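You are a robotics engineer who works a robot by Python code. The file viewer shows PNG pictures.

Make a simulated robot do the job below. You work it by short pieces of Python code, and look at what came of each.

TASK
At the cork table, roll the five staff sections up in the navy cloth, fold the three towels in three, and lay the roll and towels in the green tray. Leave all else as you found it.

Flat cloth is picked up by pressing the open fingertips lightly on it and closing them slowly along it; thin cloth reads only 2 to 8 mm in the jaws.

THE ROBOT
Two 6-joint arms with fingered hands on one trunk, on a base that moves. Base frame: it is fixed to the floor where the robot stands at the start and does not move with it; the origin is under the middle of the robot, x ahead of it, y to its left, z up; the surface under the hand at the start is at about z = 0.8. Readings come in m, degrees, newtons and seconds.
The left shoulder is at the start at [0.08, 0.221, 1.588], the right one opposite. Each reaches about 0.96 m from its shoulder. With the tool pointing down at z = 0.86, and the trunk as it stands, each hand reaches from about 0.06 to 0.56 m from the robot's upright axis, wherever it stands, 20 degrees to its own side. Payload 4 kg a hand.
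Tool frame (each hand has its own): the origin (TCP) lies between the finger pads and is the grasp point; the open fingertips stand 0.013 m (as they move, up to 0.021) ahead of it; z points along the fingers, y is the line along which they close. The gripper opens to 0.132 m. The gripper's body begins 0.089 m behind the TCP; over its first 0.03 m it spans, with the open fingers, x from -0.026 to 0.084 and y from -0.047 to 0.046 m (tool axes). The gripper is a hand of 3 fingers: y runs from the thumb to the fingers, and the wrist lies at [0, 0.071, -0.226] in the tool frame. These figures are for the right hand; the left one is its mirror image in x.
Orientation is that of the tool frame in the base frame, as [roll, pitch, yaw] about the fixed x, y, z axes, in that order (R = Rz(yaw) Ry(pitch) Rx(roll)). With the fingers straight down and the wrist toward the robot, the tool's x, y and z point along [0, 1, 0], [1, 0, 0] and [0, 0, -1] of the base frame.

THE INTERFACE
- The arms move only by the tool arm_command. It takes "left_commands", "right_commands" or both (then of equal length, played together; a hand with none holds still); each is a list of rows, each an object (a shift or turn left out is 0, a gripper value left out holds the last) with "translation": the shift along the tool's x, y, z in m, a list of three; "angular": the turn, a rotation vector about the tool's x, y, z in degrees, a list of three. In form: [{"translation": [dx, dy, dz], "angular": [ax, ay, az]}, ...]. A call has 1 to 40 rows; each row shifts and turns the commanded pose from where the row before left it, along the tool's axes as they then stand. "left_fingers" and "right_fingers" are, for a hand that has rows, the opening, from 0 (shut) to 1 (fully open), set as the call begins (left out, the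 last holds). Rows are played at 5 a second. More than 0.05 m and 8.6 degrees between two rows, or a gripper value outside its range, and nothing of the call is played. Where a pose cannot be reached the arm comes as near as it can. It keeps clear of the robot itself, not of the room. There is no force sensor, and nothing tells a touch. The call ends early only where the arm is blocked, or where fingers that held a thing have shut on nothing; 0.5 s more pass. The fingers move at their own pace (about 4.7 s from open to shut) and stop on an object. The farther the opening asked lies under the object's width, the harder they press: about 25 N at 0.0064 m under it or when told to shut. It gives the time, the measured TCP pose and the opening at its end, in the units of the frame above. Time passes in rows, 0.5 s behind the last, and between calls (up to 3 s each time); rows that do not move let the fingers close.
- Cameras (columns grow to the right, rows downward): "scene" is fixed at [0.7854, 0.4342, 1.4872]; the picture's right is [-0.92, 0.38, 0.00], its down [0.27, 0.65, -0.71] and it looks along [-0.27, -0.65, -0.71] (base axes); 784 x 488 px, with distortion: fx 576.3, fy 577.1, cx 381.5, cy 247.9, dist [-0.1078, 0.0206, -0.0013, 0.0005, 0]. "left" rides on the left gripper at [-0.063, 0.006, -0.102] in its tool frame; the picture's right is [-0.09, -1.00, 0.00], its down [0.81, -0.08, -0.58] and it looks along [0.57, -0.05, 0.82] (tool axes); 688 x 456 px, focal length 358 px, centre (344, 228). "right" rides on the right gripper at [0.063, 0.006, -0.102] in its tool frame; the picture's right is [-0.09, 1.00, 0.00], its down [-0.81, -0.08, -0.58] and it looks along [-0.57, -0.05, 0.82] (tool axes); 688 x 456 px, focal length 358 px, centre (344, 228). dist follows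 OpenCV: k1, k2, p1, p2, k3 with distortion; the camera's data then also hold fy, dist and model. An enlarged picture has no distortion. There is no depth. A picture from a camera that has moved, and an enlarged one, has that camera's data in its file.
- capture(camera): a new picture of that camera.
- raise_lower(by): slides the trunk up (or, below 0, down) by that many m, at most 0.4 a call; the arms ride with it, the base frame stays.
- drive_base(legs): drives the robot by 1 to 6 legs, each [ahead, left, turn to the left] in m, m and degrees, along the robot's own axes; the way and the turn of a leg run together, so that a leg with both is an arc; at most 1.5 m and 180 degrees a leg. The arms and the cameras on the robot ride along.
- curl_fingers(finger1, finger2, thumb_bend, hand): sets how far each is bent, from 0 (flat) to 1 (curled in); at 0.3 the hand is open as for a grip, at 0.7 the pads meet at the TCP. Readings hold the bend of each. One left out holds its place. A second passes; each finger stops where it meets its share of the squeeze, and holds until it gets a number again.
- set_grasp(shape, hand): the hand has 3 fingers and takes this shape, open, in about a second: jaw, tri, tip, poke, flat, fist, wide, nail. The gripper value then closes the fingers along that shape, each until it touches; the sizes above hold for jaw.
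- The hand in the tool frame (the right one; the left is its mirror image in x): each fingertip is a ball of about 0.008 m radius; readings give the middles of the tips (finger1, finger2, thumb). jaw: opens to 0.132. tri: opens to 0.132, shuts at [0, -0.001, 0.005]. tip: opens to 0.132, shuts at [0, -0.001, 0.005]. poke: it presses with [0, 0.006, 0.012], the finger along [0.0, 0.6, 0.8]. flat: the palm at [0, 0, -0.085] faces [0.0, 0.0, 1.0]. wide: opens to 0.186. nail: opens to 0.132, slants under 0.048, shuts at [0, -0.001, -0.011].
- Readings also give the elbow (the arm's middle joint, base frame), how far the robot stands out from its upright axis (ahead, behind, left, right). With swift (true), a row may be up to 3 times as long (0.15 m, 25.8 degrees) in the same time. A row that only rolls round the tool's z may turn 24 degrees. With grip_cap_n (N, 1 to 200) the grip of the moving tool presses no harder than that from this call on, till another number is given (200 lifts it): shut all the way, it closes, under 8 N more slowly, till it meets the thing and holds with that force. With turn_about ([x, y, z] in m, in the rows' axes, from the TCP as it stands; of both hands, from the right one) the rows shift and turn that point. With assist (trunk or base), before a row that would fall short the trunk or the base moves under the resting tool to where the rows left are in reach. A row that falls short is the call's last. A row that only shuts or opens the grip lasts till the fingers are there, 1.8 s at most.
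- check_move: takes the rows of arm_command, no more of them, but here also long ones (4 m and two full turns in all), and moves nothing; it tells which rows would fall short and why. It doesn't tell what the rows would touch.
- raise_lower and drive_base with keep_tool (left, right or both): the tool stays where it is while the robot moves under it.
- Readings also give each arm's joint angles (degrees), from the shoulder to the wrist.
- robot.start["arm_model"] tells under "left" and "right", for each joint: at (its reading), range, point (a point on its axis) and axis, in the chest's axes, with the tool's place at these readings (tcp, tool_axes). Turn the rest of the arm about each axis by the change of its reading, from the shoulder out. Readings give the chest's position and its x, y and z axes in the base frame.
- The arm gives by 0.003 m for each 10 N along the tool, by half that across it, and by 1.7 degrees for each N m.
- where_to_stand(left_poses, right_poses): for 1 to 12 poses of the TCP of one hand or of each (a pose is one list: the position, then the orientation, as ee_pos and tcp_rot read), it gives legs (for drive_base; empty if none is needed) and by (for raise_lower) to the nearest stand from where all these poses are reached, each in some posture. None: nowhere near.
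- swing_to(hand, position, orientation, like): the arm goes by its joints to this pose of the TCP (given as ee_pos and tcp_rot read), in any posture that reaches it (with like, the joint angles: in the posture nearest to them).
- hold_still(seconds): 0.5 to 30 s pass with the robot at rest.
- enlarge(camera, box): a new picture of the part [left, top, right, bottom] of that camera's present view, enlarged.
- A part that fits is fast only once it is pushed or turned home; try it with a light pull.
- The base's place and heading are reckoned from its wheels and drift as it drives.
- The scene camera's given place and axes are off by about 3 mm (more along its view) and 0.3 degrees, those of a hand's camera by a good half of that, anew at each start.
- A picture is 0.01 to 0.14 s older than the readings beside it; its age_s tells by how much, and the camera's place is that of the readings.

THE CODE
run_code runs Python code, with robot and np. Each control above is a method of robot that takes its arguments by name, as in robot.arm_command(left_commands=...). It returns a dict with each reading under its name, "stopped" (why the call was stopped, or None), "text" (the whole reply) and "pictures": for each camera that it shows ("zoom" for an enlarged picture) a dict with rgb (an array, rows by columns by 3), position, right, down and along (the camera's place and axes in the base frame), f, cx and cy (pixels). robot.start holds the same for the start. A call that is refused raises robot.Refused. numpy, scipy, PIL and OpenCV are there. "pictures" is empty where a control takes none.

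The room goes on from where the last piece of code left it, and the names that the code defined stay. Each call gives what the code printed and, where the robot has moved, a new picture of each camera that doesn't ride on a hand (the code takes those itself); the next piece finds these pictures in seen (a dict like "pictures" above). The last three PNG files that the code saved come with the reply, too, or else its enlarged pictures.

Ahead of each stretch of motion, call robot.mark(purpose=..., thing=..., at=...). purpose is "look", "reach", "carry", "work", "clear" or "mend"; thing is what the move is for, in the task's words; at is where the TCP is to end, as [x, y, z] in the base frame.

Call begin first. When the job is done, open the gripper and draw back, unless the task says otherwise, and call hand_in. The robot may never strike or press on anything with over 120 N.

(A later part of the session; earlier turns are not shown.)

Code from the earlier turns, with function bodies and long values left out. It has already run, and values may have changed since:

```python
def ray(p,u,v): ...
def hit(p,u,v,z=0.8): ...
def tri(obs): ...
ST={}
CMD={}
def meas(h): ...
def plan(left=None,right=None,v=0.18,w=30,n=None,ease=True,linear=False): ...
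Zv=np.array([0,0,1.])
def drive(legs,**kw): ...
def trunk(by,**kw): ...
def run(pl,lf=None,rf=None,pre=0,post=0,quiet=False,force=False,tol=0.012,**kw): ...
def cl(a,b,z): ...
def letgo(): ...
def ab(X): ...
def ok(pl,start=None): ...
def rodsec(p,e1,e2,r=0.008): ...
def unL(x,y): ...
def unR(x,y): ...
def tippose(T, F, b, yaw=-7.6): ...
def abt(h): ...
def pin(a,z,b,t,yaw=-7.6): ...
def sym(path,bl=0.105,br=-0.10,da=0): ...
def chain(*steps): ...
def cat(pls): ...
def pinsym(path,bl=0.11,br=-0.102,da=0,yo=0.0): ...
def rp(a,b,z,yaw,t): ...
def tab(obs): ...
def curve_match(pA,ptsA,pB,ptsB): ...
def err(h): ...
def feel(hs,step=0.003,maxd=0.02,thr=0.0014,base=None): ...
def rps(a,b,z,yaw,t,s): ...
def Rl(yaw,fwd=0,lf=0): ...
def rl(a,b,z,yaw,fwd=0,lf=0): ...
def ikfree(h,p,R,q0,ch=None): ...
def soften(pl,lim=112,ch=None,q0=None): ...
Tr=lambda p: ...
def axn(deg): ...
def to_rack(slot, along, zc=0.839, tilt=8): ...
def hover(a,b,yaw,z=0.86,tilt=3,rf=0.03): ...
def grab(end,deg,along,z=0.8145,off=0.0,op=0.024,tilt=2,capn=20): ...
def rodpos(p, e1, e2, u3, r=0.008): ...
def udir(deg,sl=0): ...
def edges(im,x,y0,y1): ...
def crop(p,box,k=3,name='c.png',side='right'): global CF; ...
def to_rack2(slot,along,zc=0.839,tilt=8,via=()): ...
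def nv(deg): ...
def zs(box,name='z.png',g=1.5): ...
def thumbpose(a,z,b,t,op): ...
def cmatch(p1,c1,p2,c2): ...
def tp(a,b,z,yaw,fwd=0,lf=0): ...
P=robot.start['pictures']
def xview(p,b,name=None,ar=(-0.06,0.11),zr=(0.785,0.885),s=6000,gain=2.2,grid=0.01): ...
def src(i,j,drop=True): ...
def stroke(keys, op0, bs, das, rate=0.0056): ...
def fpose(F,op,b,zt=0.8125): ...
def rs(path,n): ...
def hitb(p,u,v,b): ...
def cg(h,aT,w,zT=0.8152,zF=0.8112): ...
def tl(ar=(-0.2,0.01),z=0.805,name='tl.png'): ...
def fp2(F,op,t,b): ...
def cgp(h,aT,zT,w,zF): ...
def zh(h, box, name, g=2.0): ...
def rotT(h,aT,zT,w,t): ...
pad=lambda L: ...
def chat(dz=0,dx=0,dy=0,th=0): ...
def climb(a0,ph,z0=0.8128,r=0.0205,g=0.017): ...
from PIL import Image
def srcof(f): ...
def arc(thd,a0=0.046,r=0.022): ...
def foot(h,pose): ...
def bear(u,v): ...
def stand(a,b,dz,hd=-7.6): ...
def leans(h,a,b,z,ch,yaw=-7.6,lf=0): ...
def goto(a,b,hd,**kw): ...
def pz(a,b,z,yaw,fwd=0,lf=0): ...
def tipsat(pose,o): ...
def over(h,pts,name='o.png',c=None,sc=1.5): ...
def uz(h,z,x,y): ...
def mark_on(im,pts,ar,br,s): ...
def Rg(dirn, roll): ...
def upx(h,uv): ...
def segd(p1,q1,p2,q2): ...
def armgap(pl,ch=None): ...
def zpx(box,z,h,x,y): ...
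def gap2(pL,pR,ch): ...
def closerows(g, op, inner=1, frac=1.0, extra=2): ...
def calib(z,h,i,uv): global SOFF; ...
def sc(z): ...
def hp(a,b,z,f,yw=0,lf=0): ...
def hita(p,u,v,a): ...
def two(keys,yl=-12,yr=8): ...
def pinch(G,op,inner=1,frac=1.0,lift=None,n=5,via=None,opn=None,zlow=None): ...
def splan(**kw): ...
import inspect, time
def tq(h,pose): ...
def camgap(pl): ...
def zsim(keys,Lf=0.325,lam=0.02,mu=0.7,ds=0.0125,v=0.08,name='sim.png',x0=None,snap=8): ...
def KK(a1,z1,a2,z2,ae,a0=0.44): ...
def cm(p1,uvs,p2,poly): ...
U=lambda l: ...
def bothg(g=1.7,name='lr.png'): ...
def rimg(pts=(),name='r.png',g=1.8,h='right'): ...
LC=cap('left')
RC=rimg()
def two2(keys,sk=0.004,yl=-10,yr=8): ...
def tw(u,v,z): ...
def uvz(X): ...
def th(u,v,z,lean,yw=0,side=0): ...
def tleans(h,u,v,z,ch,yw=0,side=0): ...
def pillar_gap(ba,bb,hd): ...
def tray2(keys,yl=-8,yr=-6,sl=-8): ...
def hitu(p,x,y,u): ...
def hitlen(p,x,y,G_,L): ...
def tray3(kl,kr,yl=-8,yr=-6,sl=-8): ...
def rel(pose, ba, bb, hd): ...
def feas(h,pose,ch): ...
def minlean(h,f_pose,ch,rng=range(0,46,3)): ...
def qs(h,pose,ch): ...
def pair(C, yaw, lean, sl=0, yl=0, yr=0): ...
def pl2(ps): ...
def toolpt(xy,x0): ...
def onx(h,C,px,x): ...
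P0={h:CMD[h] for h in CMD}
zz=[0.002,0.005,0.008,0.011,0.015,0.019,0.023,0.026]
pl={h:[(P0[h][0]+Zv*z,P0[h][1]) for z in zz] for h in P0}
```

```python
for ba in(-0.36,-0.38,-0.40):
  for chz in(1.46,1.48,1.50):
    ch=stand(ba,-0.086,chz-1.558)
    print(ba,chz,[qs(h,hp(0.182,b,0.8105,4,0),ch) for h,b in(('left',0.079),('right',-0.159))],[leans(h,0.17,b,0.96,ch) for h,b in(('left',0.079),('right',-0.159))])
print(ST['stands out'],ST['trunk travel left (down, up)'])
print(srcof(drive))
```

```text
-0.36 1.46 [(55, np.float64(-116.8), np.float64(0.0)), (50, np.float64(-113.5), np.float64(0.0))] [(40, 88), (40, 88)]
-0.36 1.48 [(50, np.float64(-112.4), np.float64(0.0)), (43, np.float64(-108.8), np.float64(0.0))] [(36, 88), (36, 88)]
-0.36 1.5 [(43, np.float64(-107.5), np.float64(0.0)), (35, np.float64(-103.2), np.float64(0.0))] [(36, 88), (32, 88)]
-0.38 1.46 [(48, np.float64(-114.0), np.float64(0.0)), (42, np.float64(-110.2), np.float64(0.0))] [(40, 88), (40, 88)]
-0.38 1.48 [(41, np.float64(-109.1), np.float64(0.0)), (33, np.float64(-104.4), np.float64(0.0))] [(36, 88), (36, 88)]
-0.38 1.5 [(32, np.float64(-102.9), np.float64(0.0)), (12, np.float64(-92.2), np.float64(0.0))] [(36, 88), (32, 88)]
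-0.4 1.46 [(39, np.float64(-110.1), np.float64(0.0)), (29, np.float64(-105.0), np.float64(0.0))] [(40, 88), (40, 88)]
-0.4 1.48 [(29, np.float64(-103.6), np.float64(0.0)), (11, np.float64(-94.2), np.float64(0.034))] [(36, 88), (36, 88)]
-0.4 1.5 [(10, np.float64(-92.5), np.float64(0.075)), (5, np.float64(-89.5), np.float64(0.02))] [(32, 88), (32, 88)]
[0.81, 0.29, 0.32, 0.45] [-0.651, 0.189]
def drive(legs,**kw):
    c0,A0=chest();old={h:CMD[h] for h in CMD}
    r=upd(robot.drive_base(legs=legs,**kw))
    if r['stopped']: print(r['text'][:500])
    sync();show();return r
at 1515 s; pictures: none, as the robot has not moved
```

```python
BL,BR=0.079,-0.159
robot.mark(purpose='reach',thing='the folded grey towel',at=list(map(float,cl(0.182,-0.04,0.81))))
trunk(1.48-ST['chest position'][2])
tg={h:rel(hp(0.15,b,0.955,40),-0.37,-0.086,-7.6) for h,b in(('left',BL),('right',BR))}
pl=splan(left=[tg['left']],right=[tg['right']],v=0.2,w=35)
print(ok(pl),armgap(pl),camgap(pl).min(),min(t[2] for h in pl for p in pl[h] for t in tipsat(p,0.11)))
assert ok(pl)=='OK' and armgap(pl)>0.12
run(pl,lf=0.046,rf=0.046)
print(ST['stands out'])
goto(-0.37,-0.086,-7.6)
bothg(1.3,'lr.png')
```

```text
t 1517.2 stopped None base [0.1884, 0.0943, 58.1] chest z 1.4805
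  left [0.694 0.497 1.064] [163.7, 3.7, -179.3] w 0.1127 q [-39.1, 53.6, 0.0, 45.1, 24.1, -101.7, 75.2] err [0. 0. 0.]
  right [0.9   0.517 1.063] [164.0, 0.0, -178.2] w 0.1138 q [13.5, 54.7, 0.0, 43.0, -18.9, -113.1, -52.3] err [0. 0. 0.]
OK 0.136 0.078 0.9152704250328669
t 1520.9 stopped None base [0.1884, 0.0943, 58.1] chest z 1.4805
  left [0.32  0.619 0.959] [140.0, -0.1, 148.4] w 0.0462 q [-9.6, -4.2, 0.0, 113.0, -0.1, -108.7, 9.8] err [-1.1 -0.8  0.2]
  right [0.522 0.494 0.96 ] [140.0, -0.1, 148.3] w 0.0454 q [-23.1, -0.4, 0.0, 109.1, 0.1, -108.6, 23.0] err [-1.  -0.7  1.1]
[0.55, 0.29, 0.3, 0.32]
leg [ -0.051   0.057 -65.7  ]
t 1524.1 stopped None base [0.1192, 0.1238, -7.5] chest z 1.4805
  left [0.652 0.219 0.96 ] [139.9, -0.1, 82.7] w 0.0462 q [-9.8, -4.1, 0.0, 112.9, -0.1, -108.7, 9.9] err [0. 0. 0.]
  right [ 0.621 -0.017  0.96 ] [140.0, -0.1, 82.7] w 0.0454 q [-23.0, -0.4, 0.0, 109.0, 0.1, -108.5, 22.9] err [0. 0. 0.]
took 3.2 [-0.372 -0.085  0.   ]
at 1524 s; pictures: scene, lr.png
```

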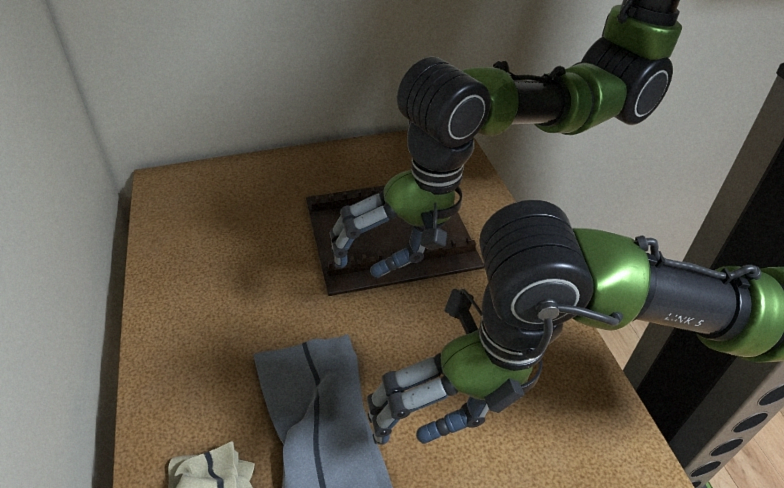

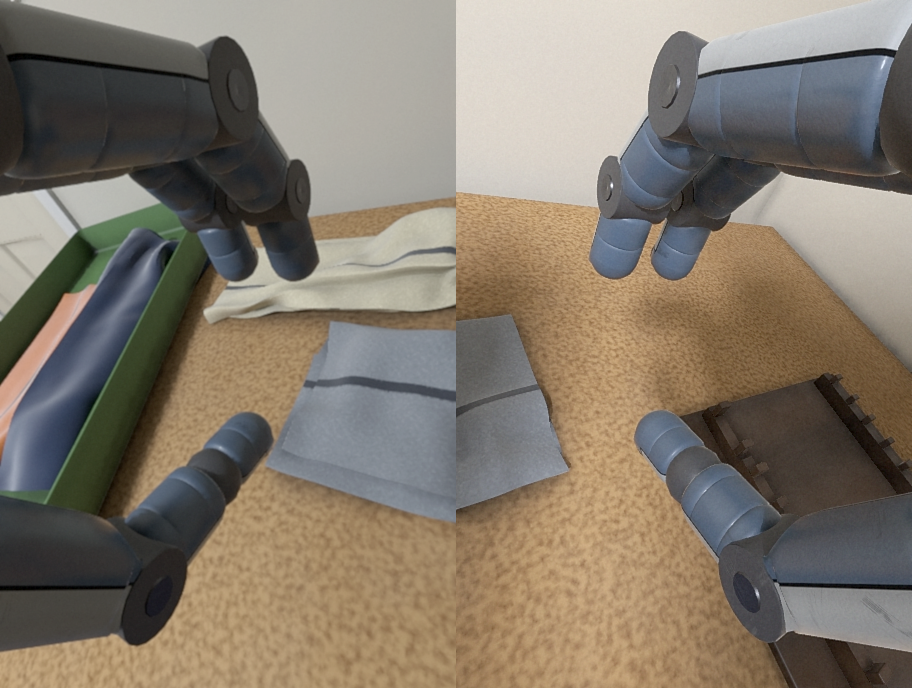

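```python
for p in[(267,466),(330,484),(400,505),(455,520),(280,450),(350,470),(455,498),(330,322),(455,330),(305,385)]:
    print('L',p,ab(hit(LC,*unL(*p),0.808)).round(3))
for p in[(570,468),(520,487),(457,510),(512,315),(457,320),(548,405)]:
    print('R',p,ab(hit(RC,*unR(*p),0.808)).round(3))
ZL=zh('left',(240,400,456,560),'zl.png',1.2);ZR=zh('right',(456,400,640,540),'zr.png',1.2)
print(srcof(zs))
```

```text
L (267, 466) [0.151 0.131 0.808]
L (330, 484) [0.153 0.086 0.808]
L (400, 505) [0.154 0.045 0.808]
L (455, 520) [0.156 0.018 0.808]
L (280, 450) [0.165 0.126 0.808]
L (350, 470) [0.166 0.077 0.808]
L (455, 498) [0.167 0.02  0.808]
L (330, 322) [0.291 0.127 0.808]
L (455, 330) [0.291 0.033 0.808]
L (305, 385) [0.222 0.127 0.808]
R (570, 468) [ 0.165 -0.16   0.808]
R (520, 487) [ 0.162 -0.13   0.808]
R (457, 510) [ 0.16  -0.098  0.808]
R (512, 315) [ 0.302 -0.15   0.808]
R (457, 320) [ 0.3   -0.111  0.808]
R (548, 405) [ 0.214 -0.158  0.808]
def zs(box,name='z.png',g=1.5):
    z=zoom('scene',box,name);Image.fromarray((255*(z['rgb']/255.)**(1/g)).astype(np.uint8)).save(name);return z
at 1524 s; pictures: zl.png, zr.png
```

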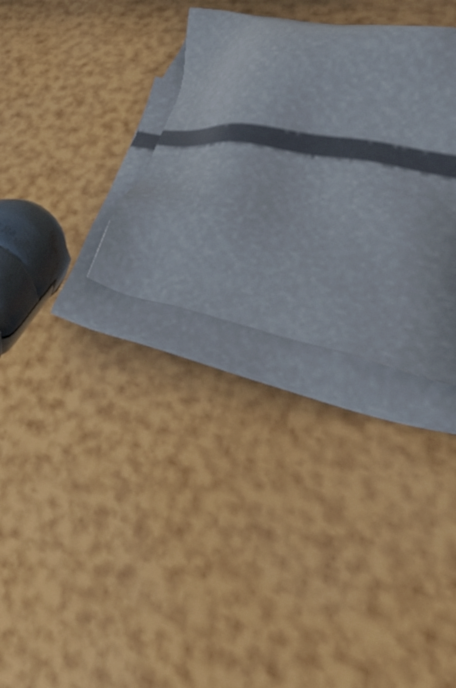

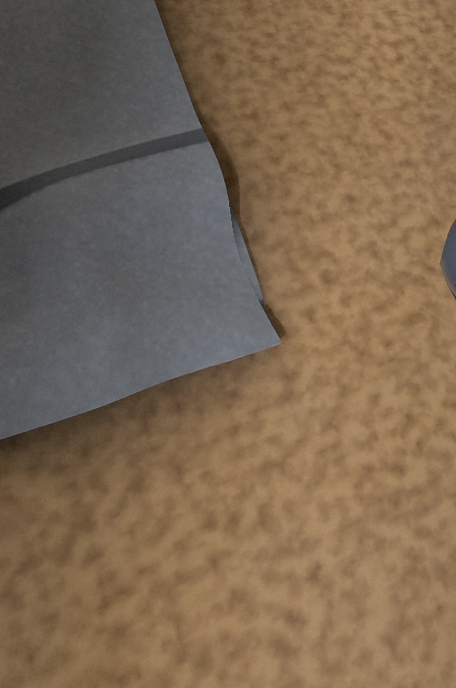

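```python
Z=zs((280,315,400,400),'z.png',1.6)
for p in[(280,343),(262,300),(232,215),(0,438)]:
    print(p,ab(hit(ZR,*uz('right',ZR,*p),0.808)).round(3))
print(Z['rgb'].shape)
```

```text
(280, 343) [ 0.164 -0.159  0.808]
(262, 300) [ 0.177 -0.158  0.808]
(232, 215) [ 0.203 -0.156  0.808]
(0, 438) [ 0.161 -0.097  0.808]
(488, 784, 3)
at 1524 s; pictures: z.png
```

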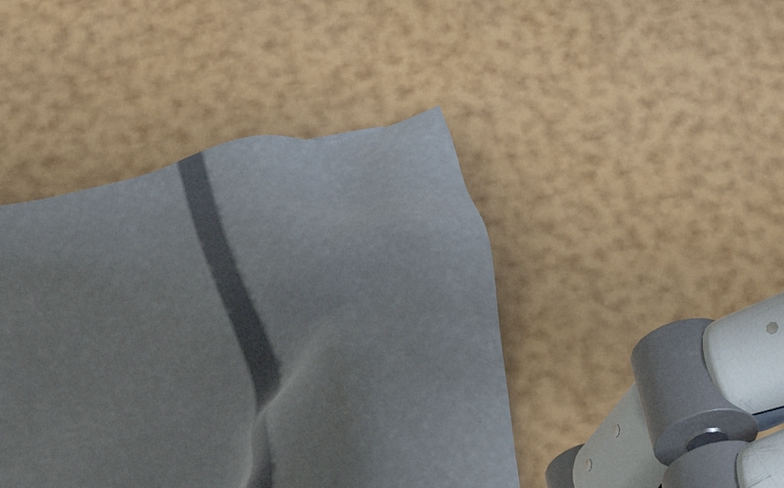

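```python
BL,BR=0.100,-0.130;OP=0.052
G={'left':hp(0.1745,BL,0.8105,4,2.5),'right':hp(0.186,BR,0.8105,4,2.5)}
V={'left':hp(0.172,BL,0.84,11,2.5),'right':hp(0.183,BR,0.84,10,2.5)}
pl=soften(plan(left=[V['left'],G['left']],right=[V['right'],G['right']],v=0.13,w=28),lim=113.6)
print(ok(pl),armgap(pl),len(pl['left']))
for h in pl: print(h,[np.round(min(t[2] for t in tipsat(p,OP)),4) for p in pl[h][-5:]],[ab(t).round(4) for t in tipsat(pl[h][-1],OP)])
assert ok(pl)=='OK' and armgap(pl)>0.12 and min(t[2] for h in pl for p in pl[h] for t in tipsat(p,OP))>0.807
robot.mark(purpose='reach',thing='the folded grey towel',at=list(map(float,cl(0.18,-0.015,0.815))))
run(pl,OP,OP)
for h in G: print(h,abt(h))
bothg(1.4,'lr.png')
```

```text
OK 0.23 9
left [np.float64(0.8637), np.float64(0.8452), np.float64(0.8269), np.float64(0.814), np.float64(0.8091)] [array([0.208, 0.114, 0.813]), array([0.209, 0.089, 0.813]), array([0.141, 0.099, 0.809])]
right [np.float64(0.8657), np.float64(0.8475), np.float64(0.8289), np.float64(0.8141), np.float64(0.8091)] [array([ 0.219, -0.117,  0.813]), array([ 0.22 , -0.141,  0.813]), array([ 0.152, -0.132,  0.809])]
t 1526.6 stopped None base [0.1193, 0.1238, -7.4] chest z 1.4806
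  left [0.685 0.236 0.816] [176.2, 0.1, 85.0] w 0.0521 q [-3.9, 24.8, 0.0, 53.1, 4.2, -113.8, 6.8] err [-0.6  0.7  0.6]
  right [0.668 0.007 0.817] [176.1, -0.3, 84.8] w 0.0513 q [-18.3, 35.2, 0.0, 35.6, 9.9, -105.4, 15.5] err [1.5 1.  1. ]
left [[0.2086, 0.09, 0.8135], [0.2069, 0.1136, 0.8134], [0.138, 0.0986, 0.8095]]
right [[0.2209, -0.1158, 0.8138], [0.2206, -0.1386, 0.8137], [0.1531, -0.1304, 0.8101]]
at 1527 s; pictures: scene, lr.png
```

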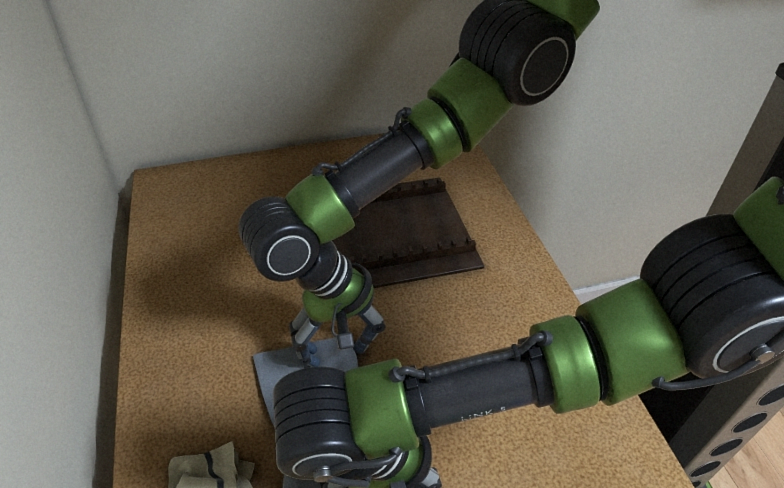

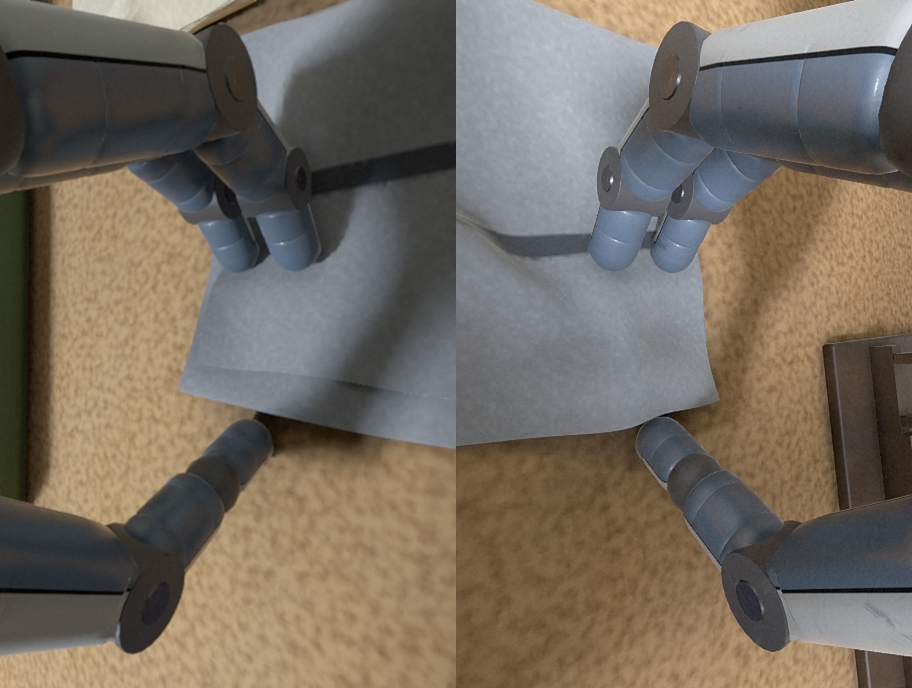

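```python
pl={h:closerows((CMD[h][0]-Zv*0.0008,CMD[h][1]),OP,1,0.6) for h in G}
run(pl,0,0,grip_cap_n=22)
print(ST['left_fingertips'],ST['right_fingertips'])
bothg(1.4,'lr0.png')
robot.mark(purpose='carry',thing='the folded grey towel, into the green tray',at=list(map(float,tw(0.19,0.16,0.84))))
pl=splan(left=[hp(0.195,BL,0.85,14,2.5)],right=[hp(0.206,BR,0.85,14,2.5)],v=0.08,w=20)
run(pl)
print(ST['left_fingertips'],ST['right_fingertips'])
bothg(1.4,'lr.png')
```

```text
t 1529.7 stopped None base [0.1192, 0.1237, -7.4] chest z 1.4804
  left [0.701 0.233 0.816] [176.2, 0.1, 85.0] w 0.003 q [-3.8, 28.7, 0.0, 46.7, 4.0, -111.3, 6.4] err [-0.1 -0.3  1.2]
  right [0.684 0.005 0.816] [175.9, -0.2, 84.9] w 0.0049 q [-17.9, 42.9, 0.0, 21.0, 9.3, -98.5, 14.0] err [1.9 0.7 0.8]
[[-0.0121, 0.0011, 0.0035], [0.0119, 0.0015, 0.0041], [-0.0004, -0.0136, 0.0026]] [[0.0118, 0.0005, 0.0043], [-0.0118, 0.0021, 0.0032], [-0.0004, -0.0112, 0.0021]]
t 1531.1 stopped None base [0.1193, 0.1237, -7.5] chest z 1.4805
  left [0.706 0.233 0.855] [163.3, 0.4, 85.0] w 0.0017 q [-4.3, 16.7, 0.0, 73.2, 3.2, -112.7, 7.3] err [1.1 0.4 0.1]
  right [0.687 0.004 0.854] [166.0, -0.1, 84.9] w 0.0044 q [-19.0, 26.0, 0.0, 59.0, 7.7, -109.6, 17.5] err [ 1.5  0.6 -0.6]
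[[-0.0119, -0.0004, 0.0045], [0.0121, 0.0005, 0.0039], [-0.0003, -0.0121, 0.0022]] [[0.0118, 0.0005, 0.0043], [-0.0118, 0.0021, 0.0032], [0.0001, -0.0097, 0.0023]]
at 1531 s; pictures: scene, lr0.png, lr.png
```

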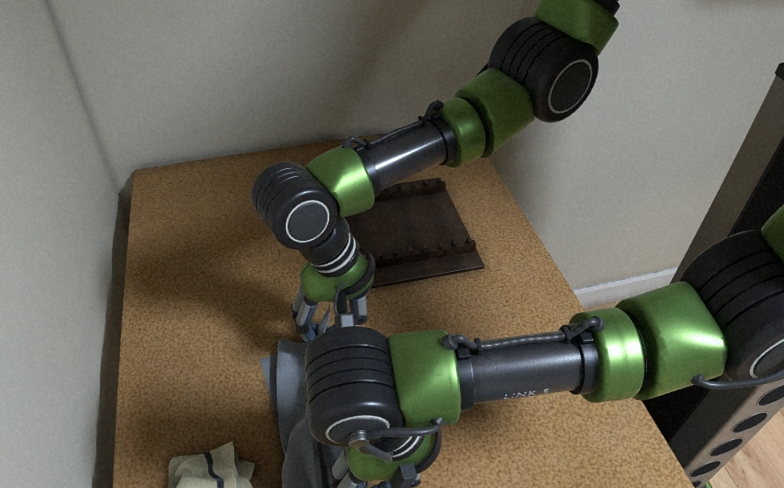

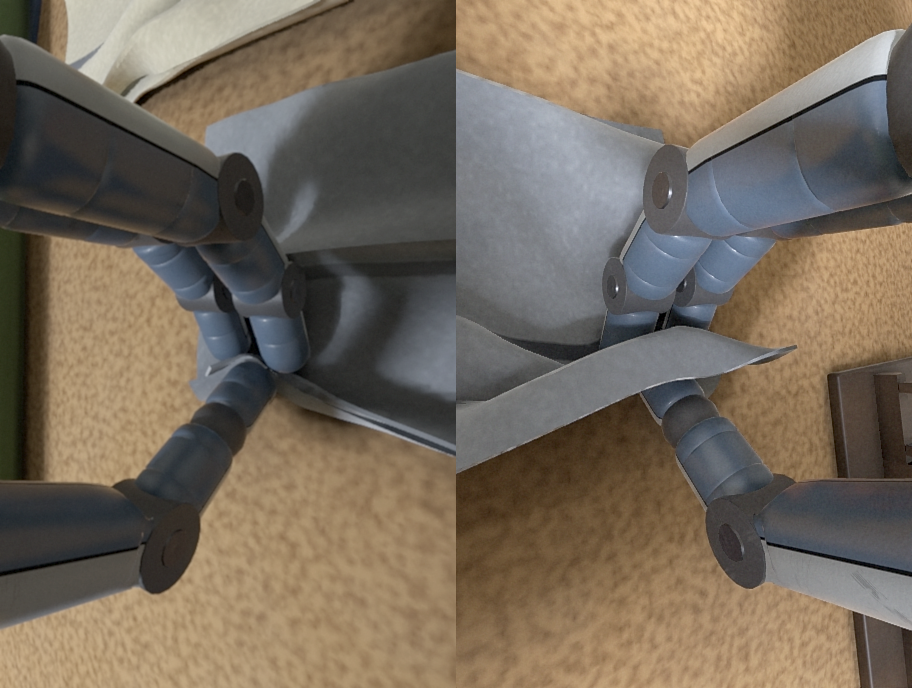

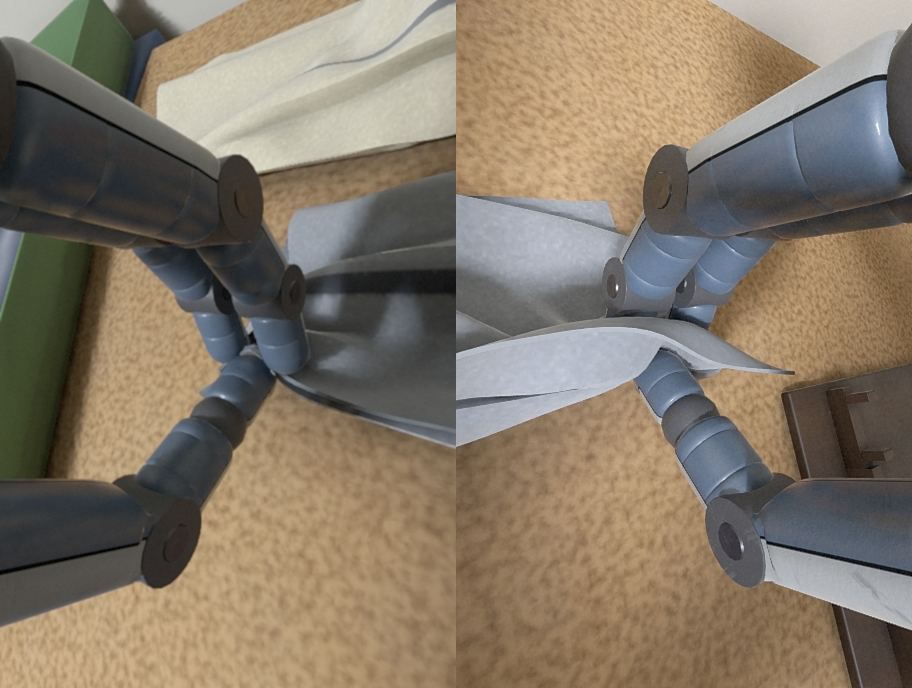

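```python
ZL=zh('left',(170,290,350,440),'zl.png',1.6);ZR=zh('right',(590,290,810,440),'zr.png',1.4)
Z=zs((240,300,400,488),'z.png',1.6)
```

```text
at 1531 s; pictures: zl.png, zr.png, z.png
```

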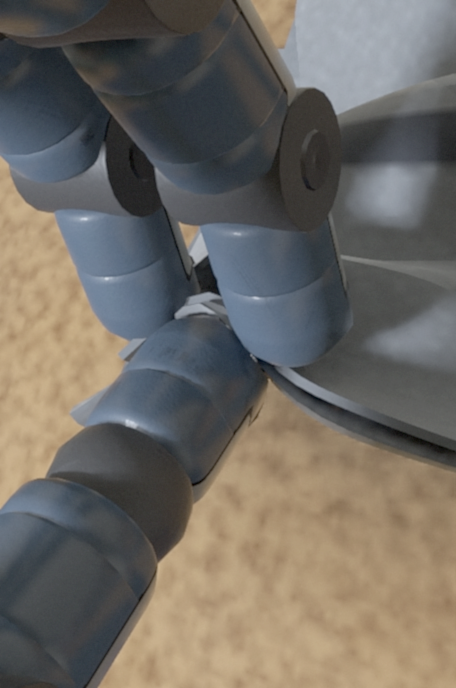

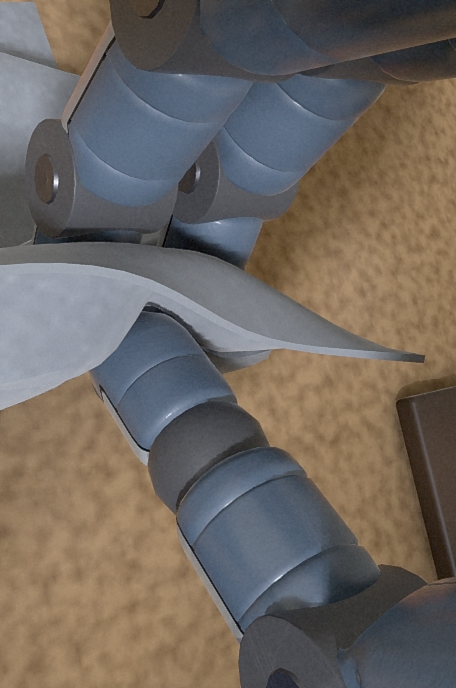

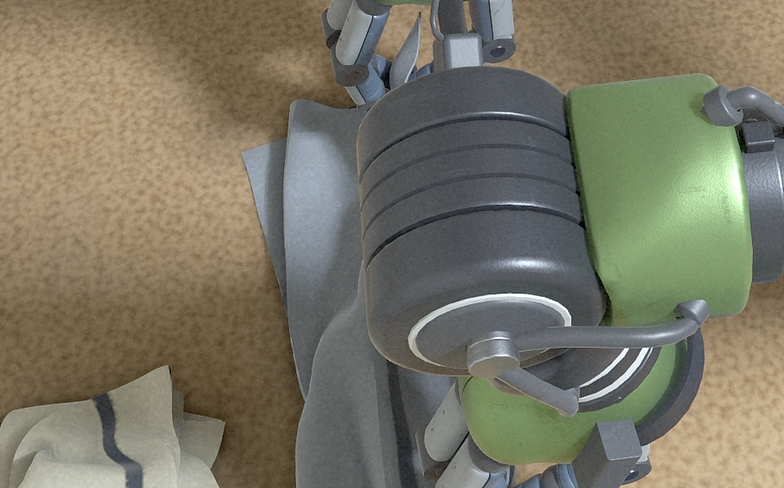

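```python
robot.mark(purpose='mend',thing='the folded grey towel (shallow left grip)',at=list(map(float,cl(0.19,BL,0.813))))
pl=splan(left=[hp(0.168,BL,0.814,9,2.5)],right=[hp(0.184,BR,0.826,8,2.5)],v=0.07,w=20,lim=113.6)
print(ok(pl),[ab(t).round(4) for t in tipsat(pl['left'][-1],0.0)])
run(pl)
OP=0.056
ps=[hp(0.168+0.022*min(1,k/9),BL,0.814+0.012*min(1,k/4),9,2.5) for k in range(1,11)]
pl=soften({'left':ps},lim=113.6)
print(min(t[2] for p in pl['left'] for t in tipsat(p,0.02)),[ab(t).round(4) for t in tipsat(pl['left'][-1],OP)])
run(pl,lf=OP)
bothg(1.4,'lr.png')
```

```text
OK [array([0.175, 0.112, 0.815]), array([0.176, 0.088, 0.815]), array([0.16 , 0.1  , 0.814])]
t 1533.1 stopped None base [0.1193, 0.1237, -7.5] chest z 1.4805
  left [0.679 0.236 0.82 ] [170.9, -0.3, 85.0] w 0.0017 q [-4.4, 18.9, 0.0, 63.6, 3.5, -113.0, 7.5] err [0.9 0.1 1.1]
  right [0.665 0.006 0.831] [172.1, -0.1, 84.9] w 0.0044 q [-18.9, 28.2, 0.0, 50.8, 9.3, -109.6, 17.3] err [0.9 0.3 0. ]
0.8151718679698708 [array([0.225, 0.114, 0.832]), array([0.226, 0.09 , 0.832]), array([0.154, 0.098, 0.821])]
t 1535.8 stopped None base [0.1193, 0.1237, -7.5] chest z 1.4805
  left [0.701 0.234 0.831] [171.0, -0.2, 85.0] w 0.0564 q [-4.2, 22.6, 0.0, 59.9, 3.5, -113.1, 7.3] err [ 0.7  0.4 -0.2]
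  right [0.665 0.005 0.831] [172.1, -0.1, 84.9] w 0.0044 q [-18.9, 28.1, 0.0, 51.1, 9.2, -109.7, 17.2] err [ 0.6 -0.4  0. ]
at 1536 s; pictures: scene, lr.png
```

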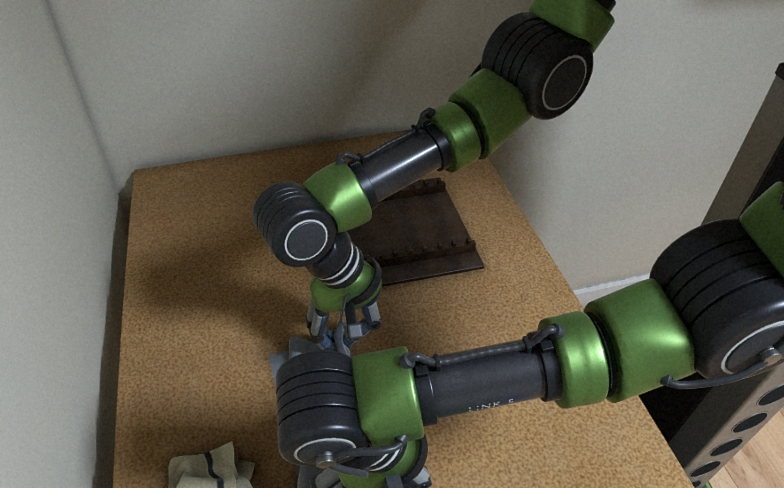

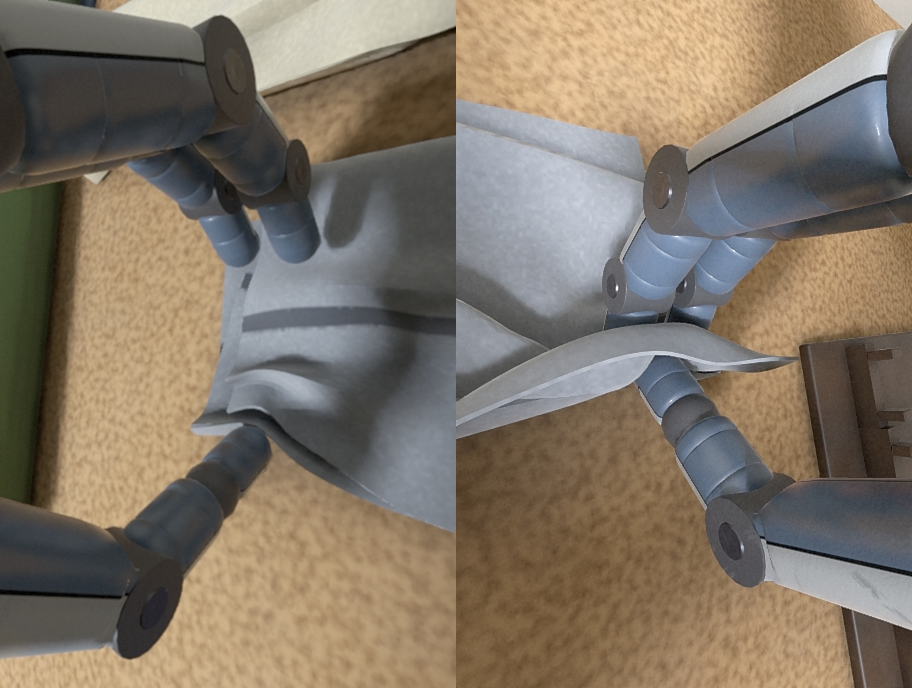

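```python
for z in(0.808,0.82):
  for p in[(192,428),(245,422),(300,465),(340,485),(390,505),(455,530),(228,410),(243,320),(222,320),(320,165),(455,138)]:
    print(z,p,ab(hit(LC,*unL(*p),z)).round(3))
print(abt('left'))
ZL=zh('left',(170,330,400,530),'zl.png',1.5)
```

```text
0.808 (192, 428) [0.151 0.135 0.808]
0.808 (245, 422) [0.161 0.109 0.808]
0.808 (300, 465) [0.152 0.084 0.808]
0.808 (340, 485) [0.15  0.069 0.808]
0.808 (390, 505) [0.15  0.053 0.808]
0.808 (455, 530) [0.149 0.036 0.808]
0.808 (228, 410) [0.163 0.118 0.808]
0.808 (243, 320) [0.201 0.12  0.808]
0.808 (222, 320) [0.2   0.131 0.808]
0.808 (320, 165) [0.266 0.099 0.808]
0.808 (455, 138) [0.268 0.054 0.808]
0.82 (192, 428) [0.154 0.125 0.82 ]
0.82 (245, 422) [0.163 0.102 0.82 ]
0.82 (300, 465) [0.155 0.079 0.82 ]
0.82 (340, 485) [0.153 0.066 0.82 ]
0.82 (390, 505) [0.153 0.052 0.82 ]
0.82 (455, 530) [0.153 0.036 0.82 ]
0.82 (228, 410) [0.165 0.11  0.82 ]
0.82 (243, 320) [0.199 0.112 0.82 ]
0.82 (222, 320) [0.198 0.122 0.82 ]
0.82 (320, 165) [0.258 0.093 0.82 ]
0.82 (455, 138) [0.26  0.052 0.82 ]
[[0.2273, 0.0899, 0.831], [0.2258, 0.1133, 0.8313], [0.1544, 0.0989, 0.8207]]
at 1536 s; pictures: zl.png
```

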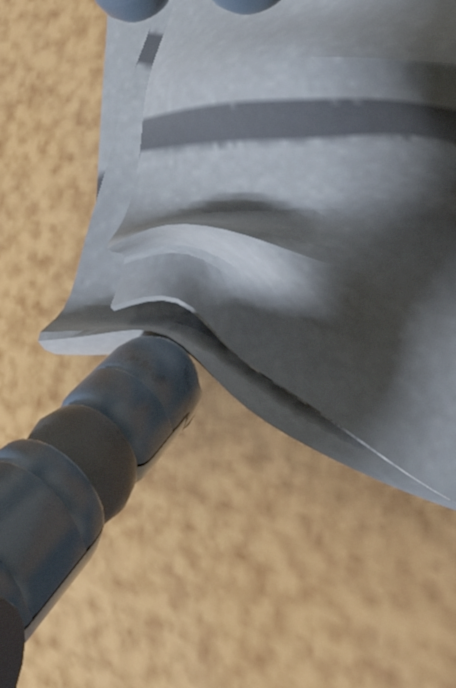

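```python
BL=0.089
g=hp(0.179,BL,0.8088,3.6,2.5);print(qs('left',g,None),[ab(t).round(4) for t in tipsat(g,OP)])
pl=soften(plan(left=[hp(0.180,0.093,0.82,6.5,2.5),g],n=5),lim=114.3)
print(ok(pl),[np.round(min(t[2] for t in tipsat(p,OP)),4) for p in pl['left']])
run(pl)
print(abt('left'))
bothg(1.4,'lr0.png')
run({'left':closerows(CMD['left'],OP,1,0.5)},lf=0,grip_cap_n=22)
print(ST['left_fingertips'],ST['right_fingertips'],abt('left'))
bothg(1.4,'lr.png')
```

```text
(48, np.float64(-111.7), np.float64(0.0)) [array([0.214, 0.103, 0.811]), array([0.215, 0.079, 0.811]), array([0.143, 0.087, 0.807])]
OK [np.float64(0.8208), np.float64(0.8185), np.float64(0.814), np.float64(0.8093), np.float64(0.8075)]
t 1537.4 stopped None base [0.1193, 0.1238, -7.4] chest z 1.4806
  left [0.69  0.225 0.816] [176.7, -0.2, 85.0] w 0.0562 q [-5.1, 26.9, 0.0, 49.7, 4.7, -112.8, 8.0] err [1.3 0.9 2.3]
  right [0.664 0.005 0.831] [172.1, -0.1, 84.9] w 0.0044 q [-18.9, 28.2, 0.0, 50.9, 9.2, -109.7, 17.2] err [ 0.5 -0.4  0. ]
[[0.2171, 0.0795, 0.8128], [0.2157, 0.1029, 0.813], [0.1436, 0.0885, 0.8097]]
t 1540.4 stopped None base [0.1193, 0.1237, -7.4] chest z 1.4804
  left [0.703 0.222 0.814] [176.6, -0.1, 85.1] w 0.0156 q [-4.9, 30.4, 0.0, 43.5, 4.6, -110.1, 7.6] err [0.6 0.1 0. ]
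  right [0.664 0.005 0.831] [172.1, -0.1, 85.0] w 0.0044 q [-18.9, 28.1, 0.0, 51.0, 9.2, -109.7, 17.2] err [ 0.3 -0.4  0.1]
[[-0.0124, -0.0086, -0.001], [0.0123, -0.0081, 0.0001], [-0.0004, -0.0263, 0.0007]] [[0.0118, 0.0005, 0.0043], [-0.0118, 0.0021, 0.0032], [0.0001, -0.0097, 0.0023]] [[0.1852, 0.0769, 0.8143], [0.1846, 0.1017, 0.8132], [0.1671, 0.0881, 0.8115]]
at 1541 s; pictures: scene, lr0.png, lr.png
```

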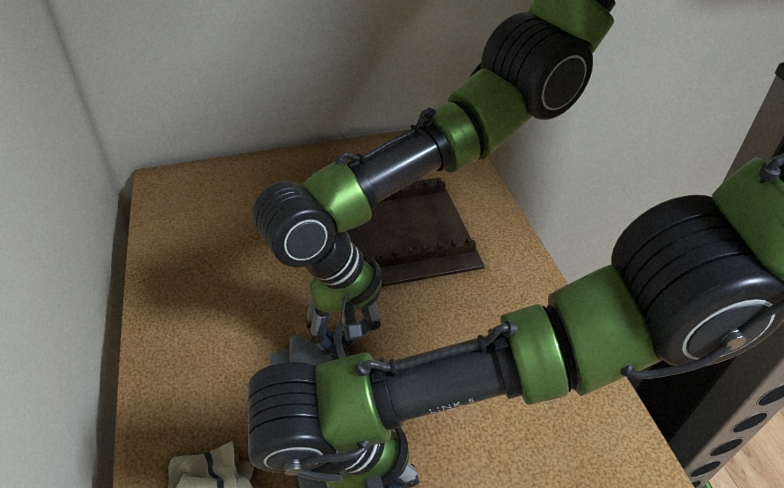

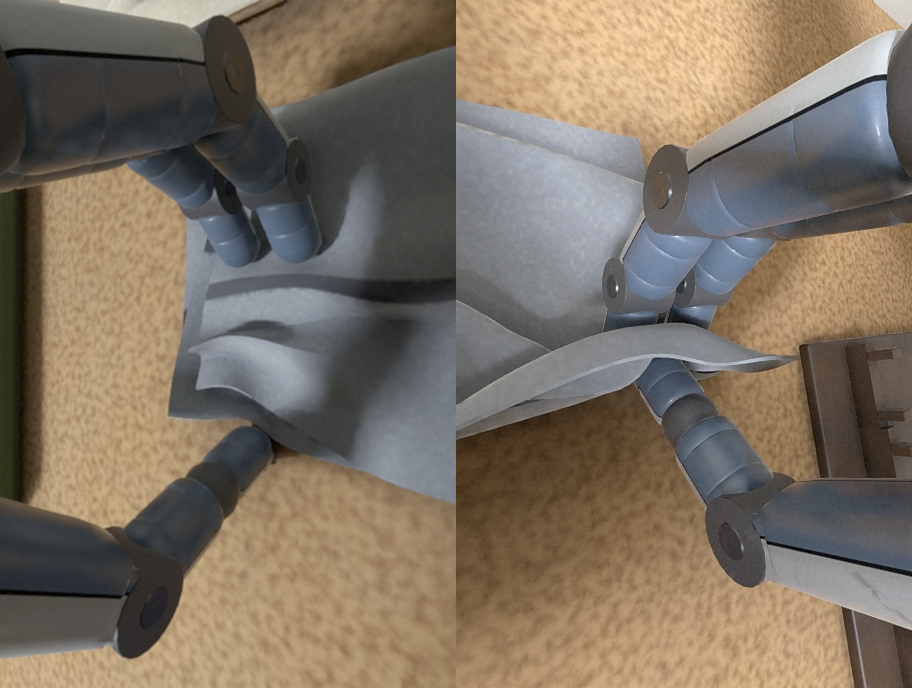

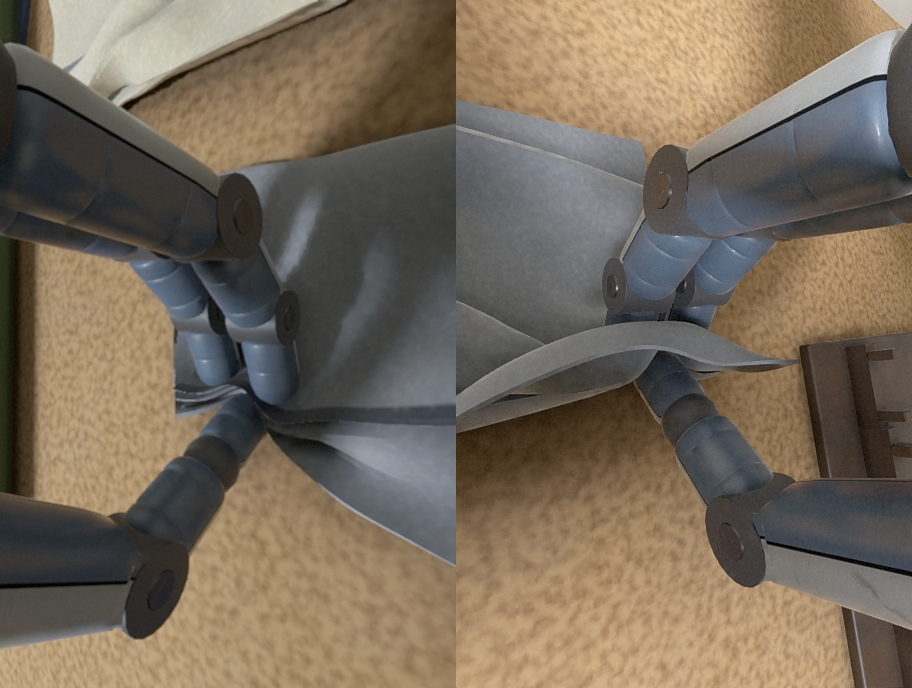

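```python
robot.mark(purpose='carry',thing='the folded grey towel, into the green tray',at=list(map(float,tw(0.19,0.16,0.84))))
pl=splan(left=[hp(0.2,BL,0.85,15,2.5),hp(0.205,BL+0.003,0.90,28,2.5)],right=[hp(0.198,BR,0.853,15,2.5),hp(0.21,BR,0.90,28,2.5)],v=0.09,w=22)
run(pl)
print(ST['left_fingertips'],ST['right_fingertips'])
bothg(1.4,'lr.png')
Z=zs((230,280,430,488),'z.png',1.6)
```

```text
t 1542.7 stopped None base [0.1193, 0.1237, -7.5] chest z 1.4805
  left [0.714 0.224 0.904] [152.1, 0.3, 85.0] w 0.012 q [-6.0, 10.8, 0.0, 88.6, 2.1, -111.3, 9.0] err [ 1.1  0.2 -0.3]
  right [0.689 0.002 0.905] [151.9, 0.0, 85.0] w 0.0044 q [-20.7, 15.9, 0.0, 81.8, 3.9, -108.8, 19.2] err [ 0.4 -0.4  0.2]
[[-0.0113, -0.0078, 0.0004], [0.0124, -0.0081, 0.0015], [0.0004, -0.0237, 0.0015]] [[0.0118, 0.0005, 0.0043], [-0.0118, 0.0021, 0.0032], [0.0001, -0.0097, 0.0023]]
at 1543 s; pictures: scene, lr.png, z.png
```

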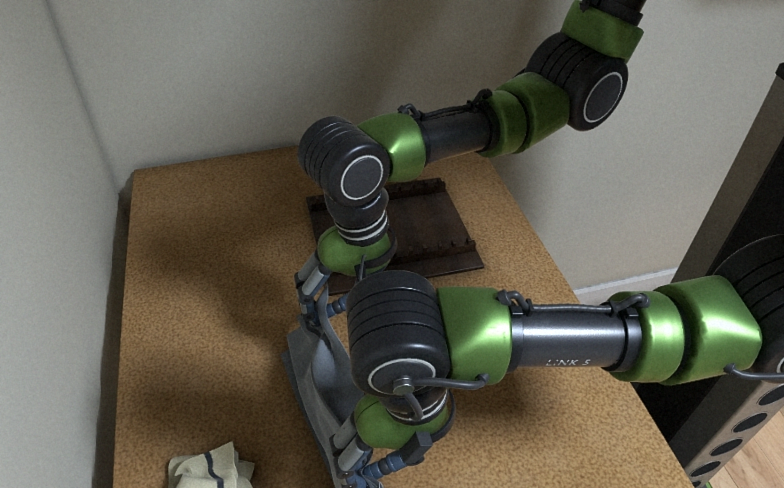

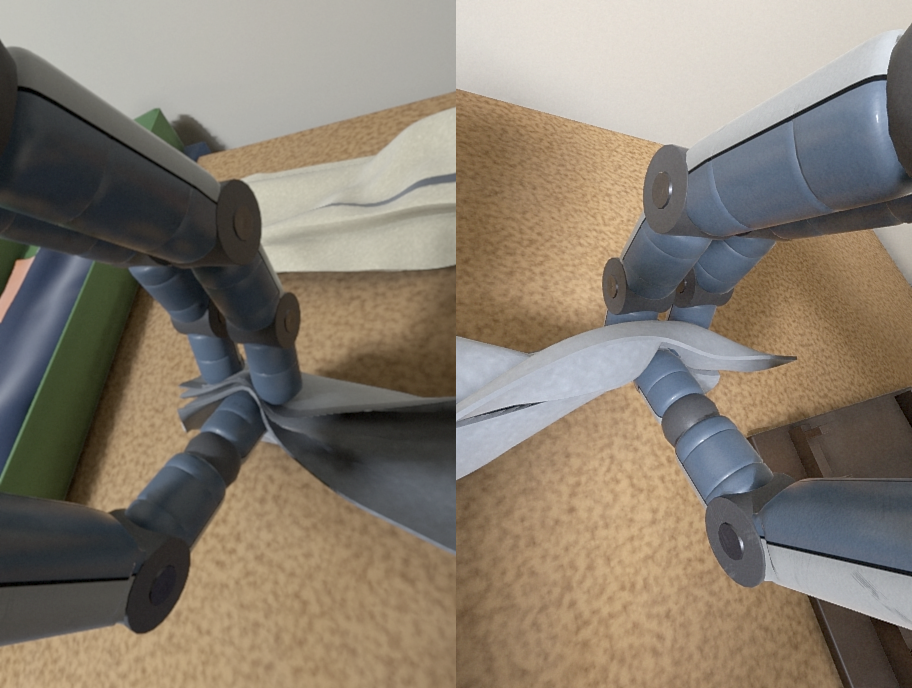

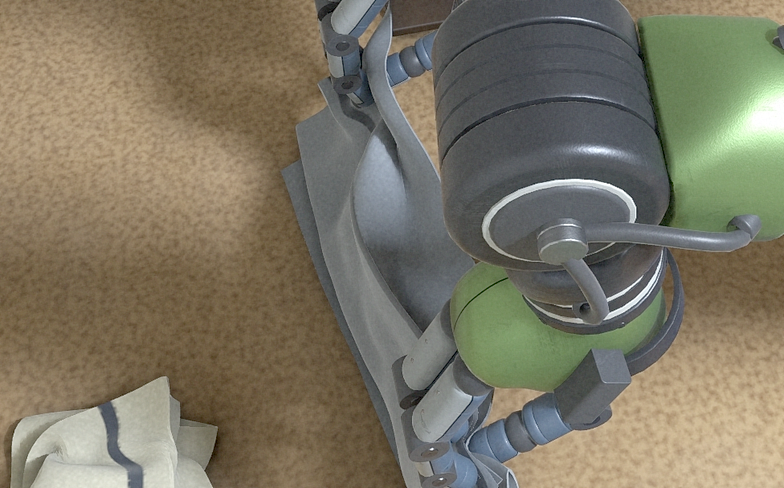

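```python
UL,UR=0.08,0.308
t0=time.time()
for chz in(1.27,1.31,1.35):
    ch=stand(-0.305,-0.11,chz-1.558,59)
    print(chz)
    for v,z in[(0.245,0.94),(0.235,0.905),(0.2,0.875),(0.165,0.845),(0.14,0.87)]:
        print('  ',v,z,tleans('left',UL,v,z,ch,-6,-6),tleans('right',UR,v,z,ch,-5,0))
    if time.time()-t0>100: break
print(pillar_gap(-0.305,-0.11,59))
```

```text
1.27
   0.245 0.94 (8, 80) (36, 80)
   0.235 0.905 (8, 80) (36, 80)
   0.2 0.875 (4, 80) (28, 80)
   0.165 0.845 (0, 80) (24, 80)
   0.14 0.87 (-4, 80) (16, 80)
1.31
   0.245 0.94 (12, 80) (40, 80)
   0.235 0.905 (12, 80) (40, 80)
   0.2 0.875 (8, 80) (32, 80)
   0.165 0.845 (8, 80) (28, 80)
   0.14 0.87 (0, 80) (20, 80)
1.35
   0.245 0.94 (16, 80) (44, 80)
   0.235 0.905 (16, 80) (44, 80)
   0.2 0.875 (16, 80) (40, 80)
   0.165 0.845 (12, 80) (32, 80)
   0.14 0.87 (4, 80) (24, 80)
0.022669797262356906
at 1543 s; pictures: none, as the robot has not moved
```

```python
pl=splan(left=[hp(0.205,BL+0.006,1.0,45,2.5),hp(0.215,BL+0.008,1.10,58,2.5)],right=[hp(0.2,BR,1.0,45,2.5),hp(0.205,BR,1.10,58,2.5)],v=0.14,w=25)
print(ok(pl),armgap(pl))
run(pl)
print(ST['left_fingertips'],ST['right_fingertips'])
Z=zs((200,150,560,488),'z.png',1.5)
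bothg(1.4,'lr0.png')
print(ST['stands out'])
```

```text
OK 0.222
t 1545.3 stopped None base [0.1193, 0.1237, -7.5] chest z 1.4805
  left [0.722 0.227 1.102] [122.1, -0.2, 84.8] w 0.012 q [-7.9, 2.4, 0.0, 124.6, -3.5, -109.2, 8.4] err [ 0.7 -0.1 -0.3]
  right [0.682 0.003 1.103] [122.1, 0.1, 85.1] w 0.0042 q [-26.3, 5.8, 0.0, 120.5, -7.7, -109.5, 20.1] err [ 0.3 -0.7 -0.1]
[[-0.012, -0.009, 0.0013], [0.0117, -0.008, 0.0017], [0.0005, -0.0242, 0.001]] [[0.0118, 0.0005, 0.0043], [-0.0118, 0.0021, 0.0032], [0.0001, -0.0097, 0.0023]]
[0.59, 0.29, 0.3, 0.32]
at 1546 s; pictures: scene, z.png, lr0.png
```

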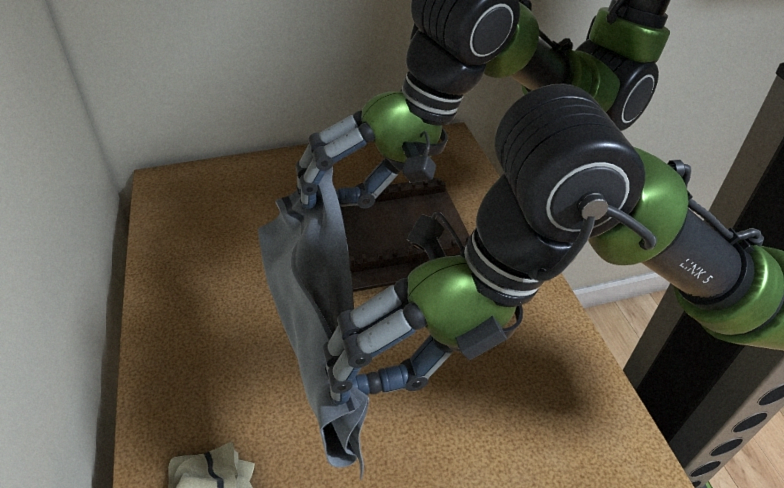

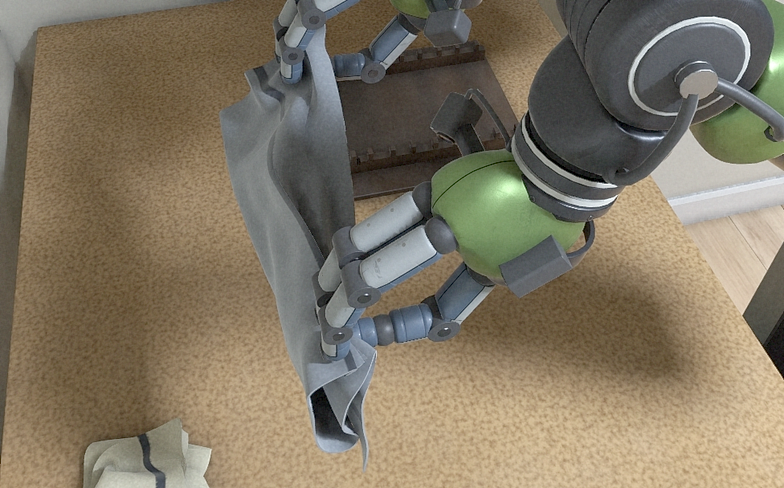

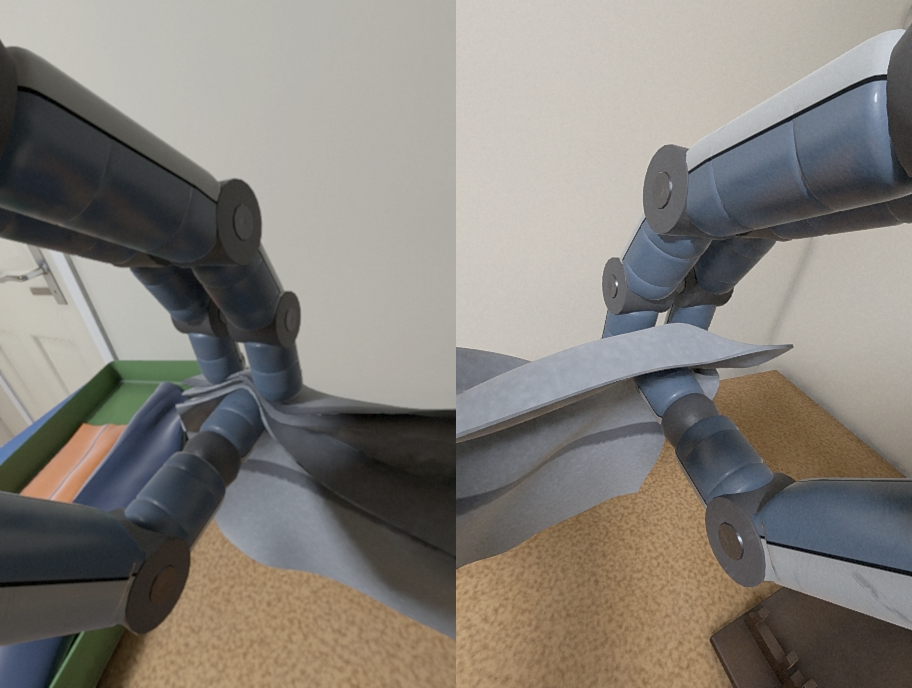

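```python
goto(-0.305,-0.11,59)
trunk(-0.11)
for h in('left','right'): print(h,uvz(meas(h)[0]).round(3))
print(ST['left_fingertips'],ST['right_fingertips'])
bothg(1.4,'lr.png')
```

```text
leg [ 0.045 -0.061 66.5  ]
t 1549.5 stopped None base [0.1853, 0.0915, 58.3] chest z 1.4805
  left [0.339 0.681 1.103] [122.1, -0.2, 150.4] w 0.012 q [-7.8, 2.4, 0.0, 124.7, -3.4, -109.3, 8.4] err [0. 0. 0.]
  right [0.527 0.552 1.103] [122.1, 0.1, 150.6] w 0.0042 q [-26.4, 5.9, 0.0, 120.4, -7.7, -109.6, 20.2] err [0. 0. 0.]
took 4.2 [-0.303 -0.108  0.   ]
t 1551.5 stopped None base [0.1853, 0.0915, 58.3] chest z 1.3709
  left [0.34  0.68  0.993] [122.1, -0.2, 150.3] w 0.012 q [-7.9, 2.4, 0.0, 124.7, -3.5, -109.3, 8.4] err [0. 0. 0.]
  right [0.527 0.551 0.994] [122.0, 0.1, 150.7] w 0.0042 q [-26.3, 5.9, 0.0, 120.4, -7.7, -109.6, 20.1] err [0. 0. 0.]
left [-0.21   0.31   0.993]
right [-0.037  0.163  0.994]
[[-0.012, -0.009, 0.0013], [0.0117, -0.008, 0.0017], [0.0005, -0.0242, 0.001]] [[0.0116, 0.0013, 0.0029], [-0.0118, 0.0021, 0.0032], [0.0001, -0.0097, 0.0023]]
at 1552 s; pictures: scene, lr.png
```

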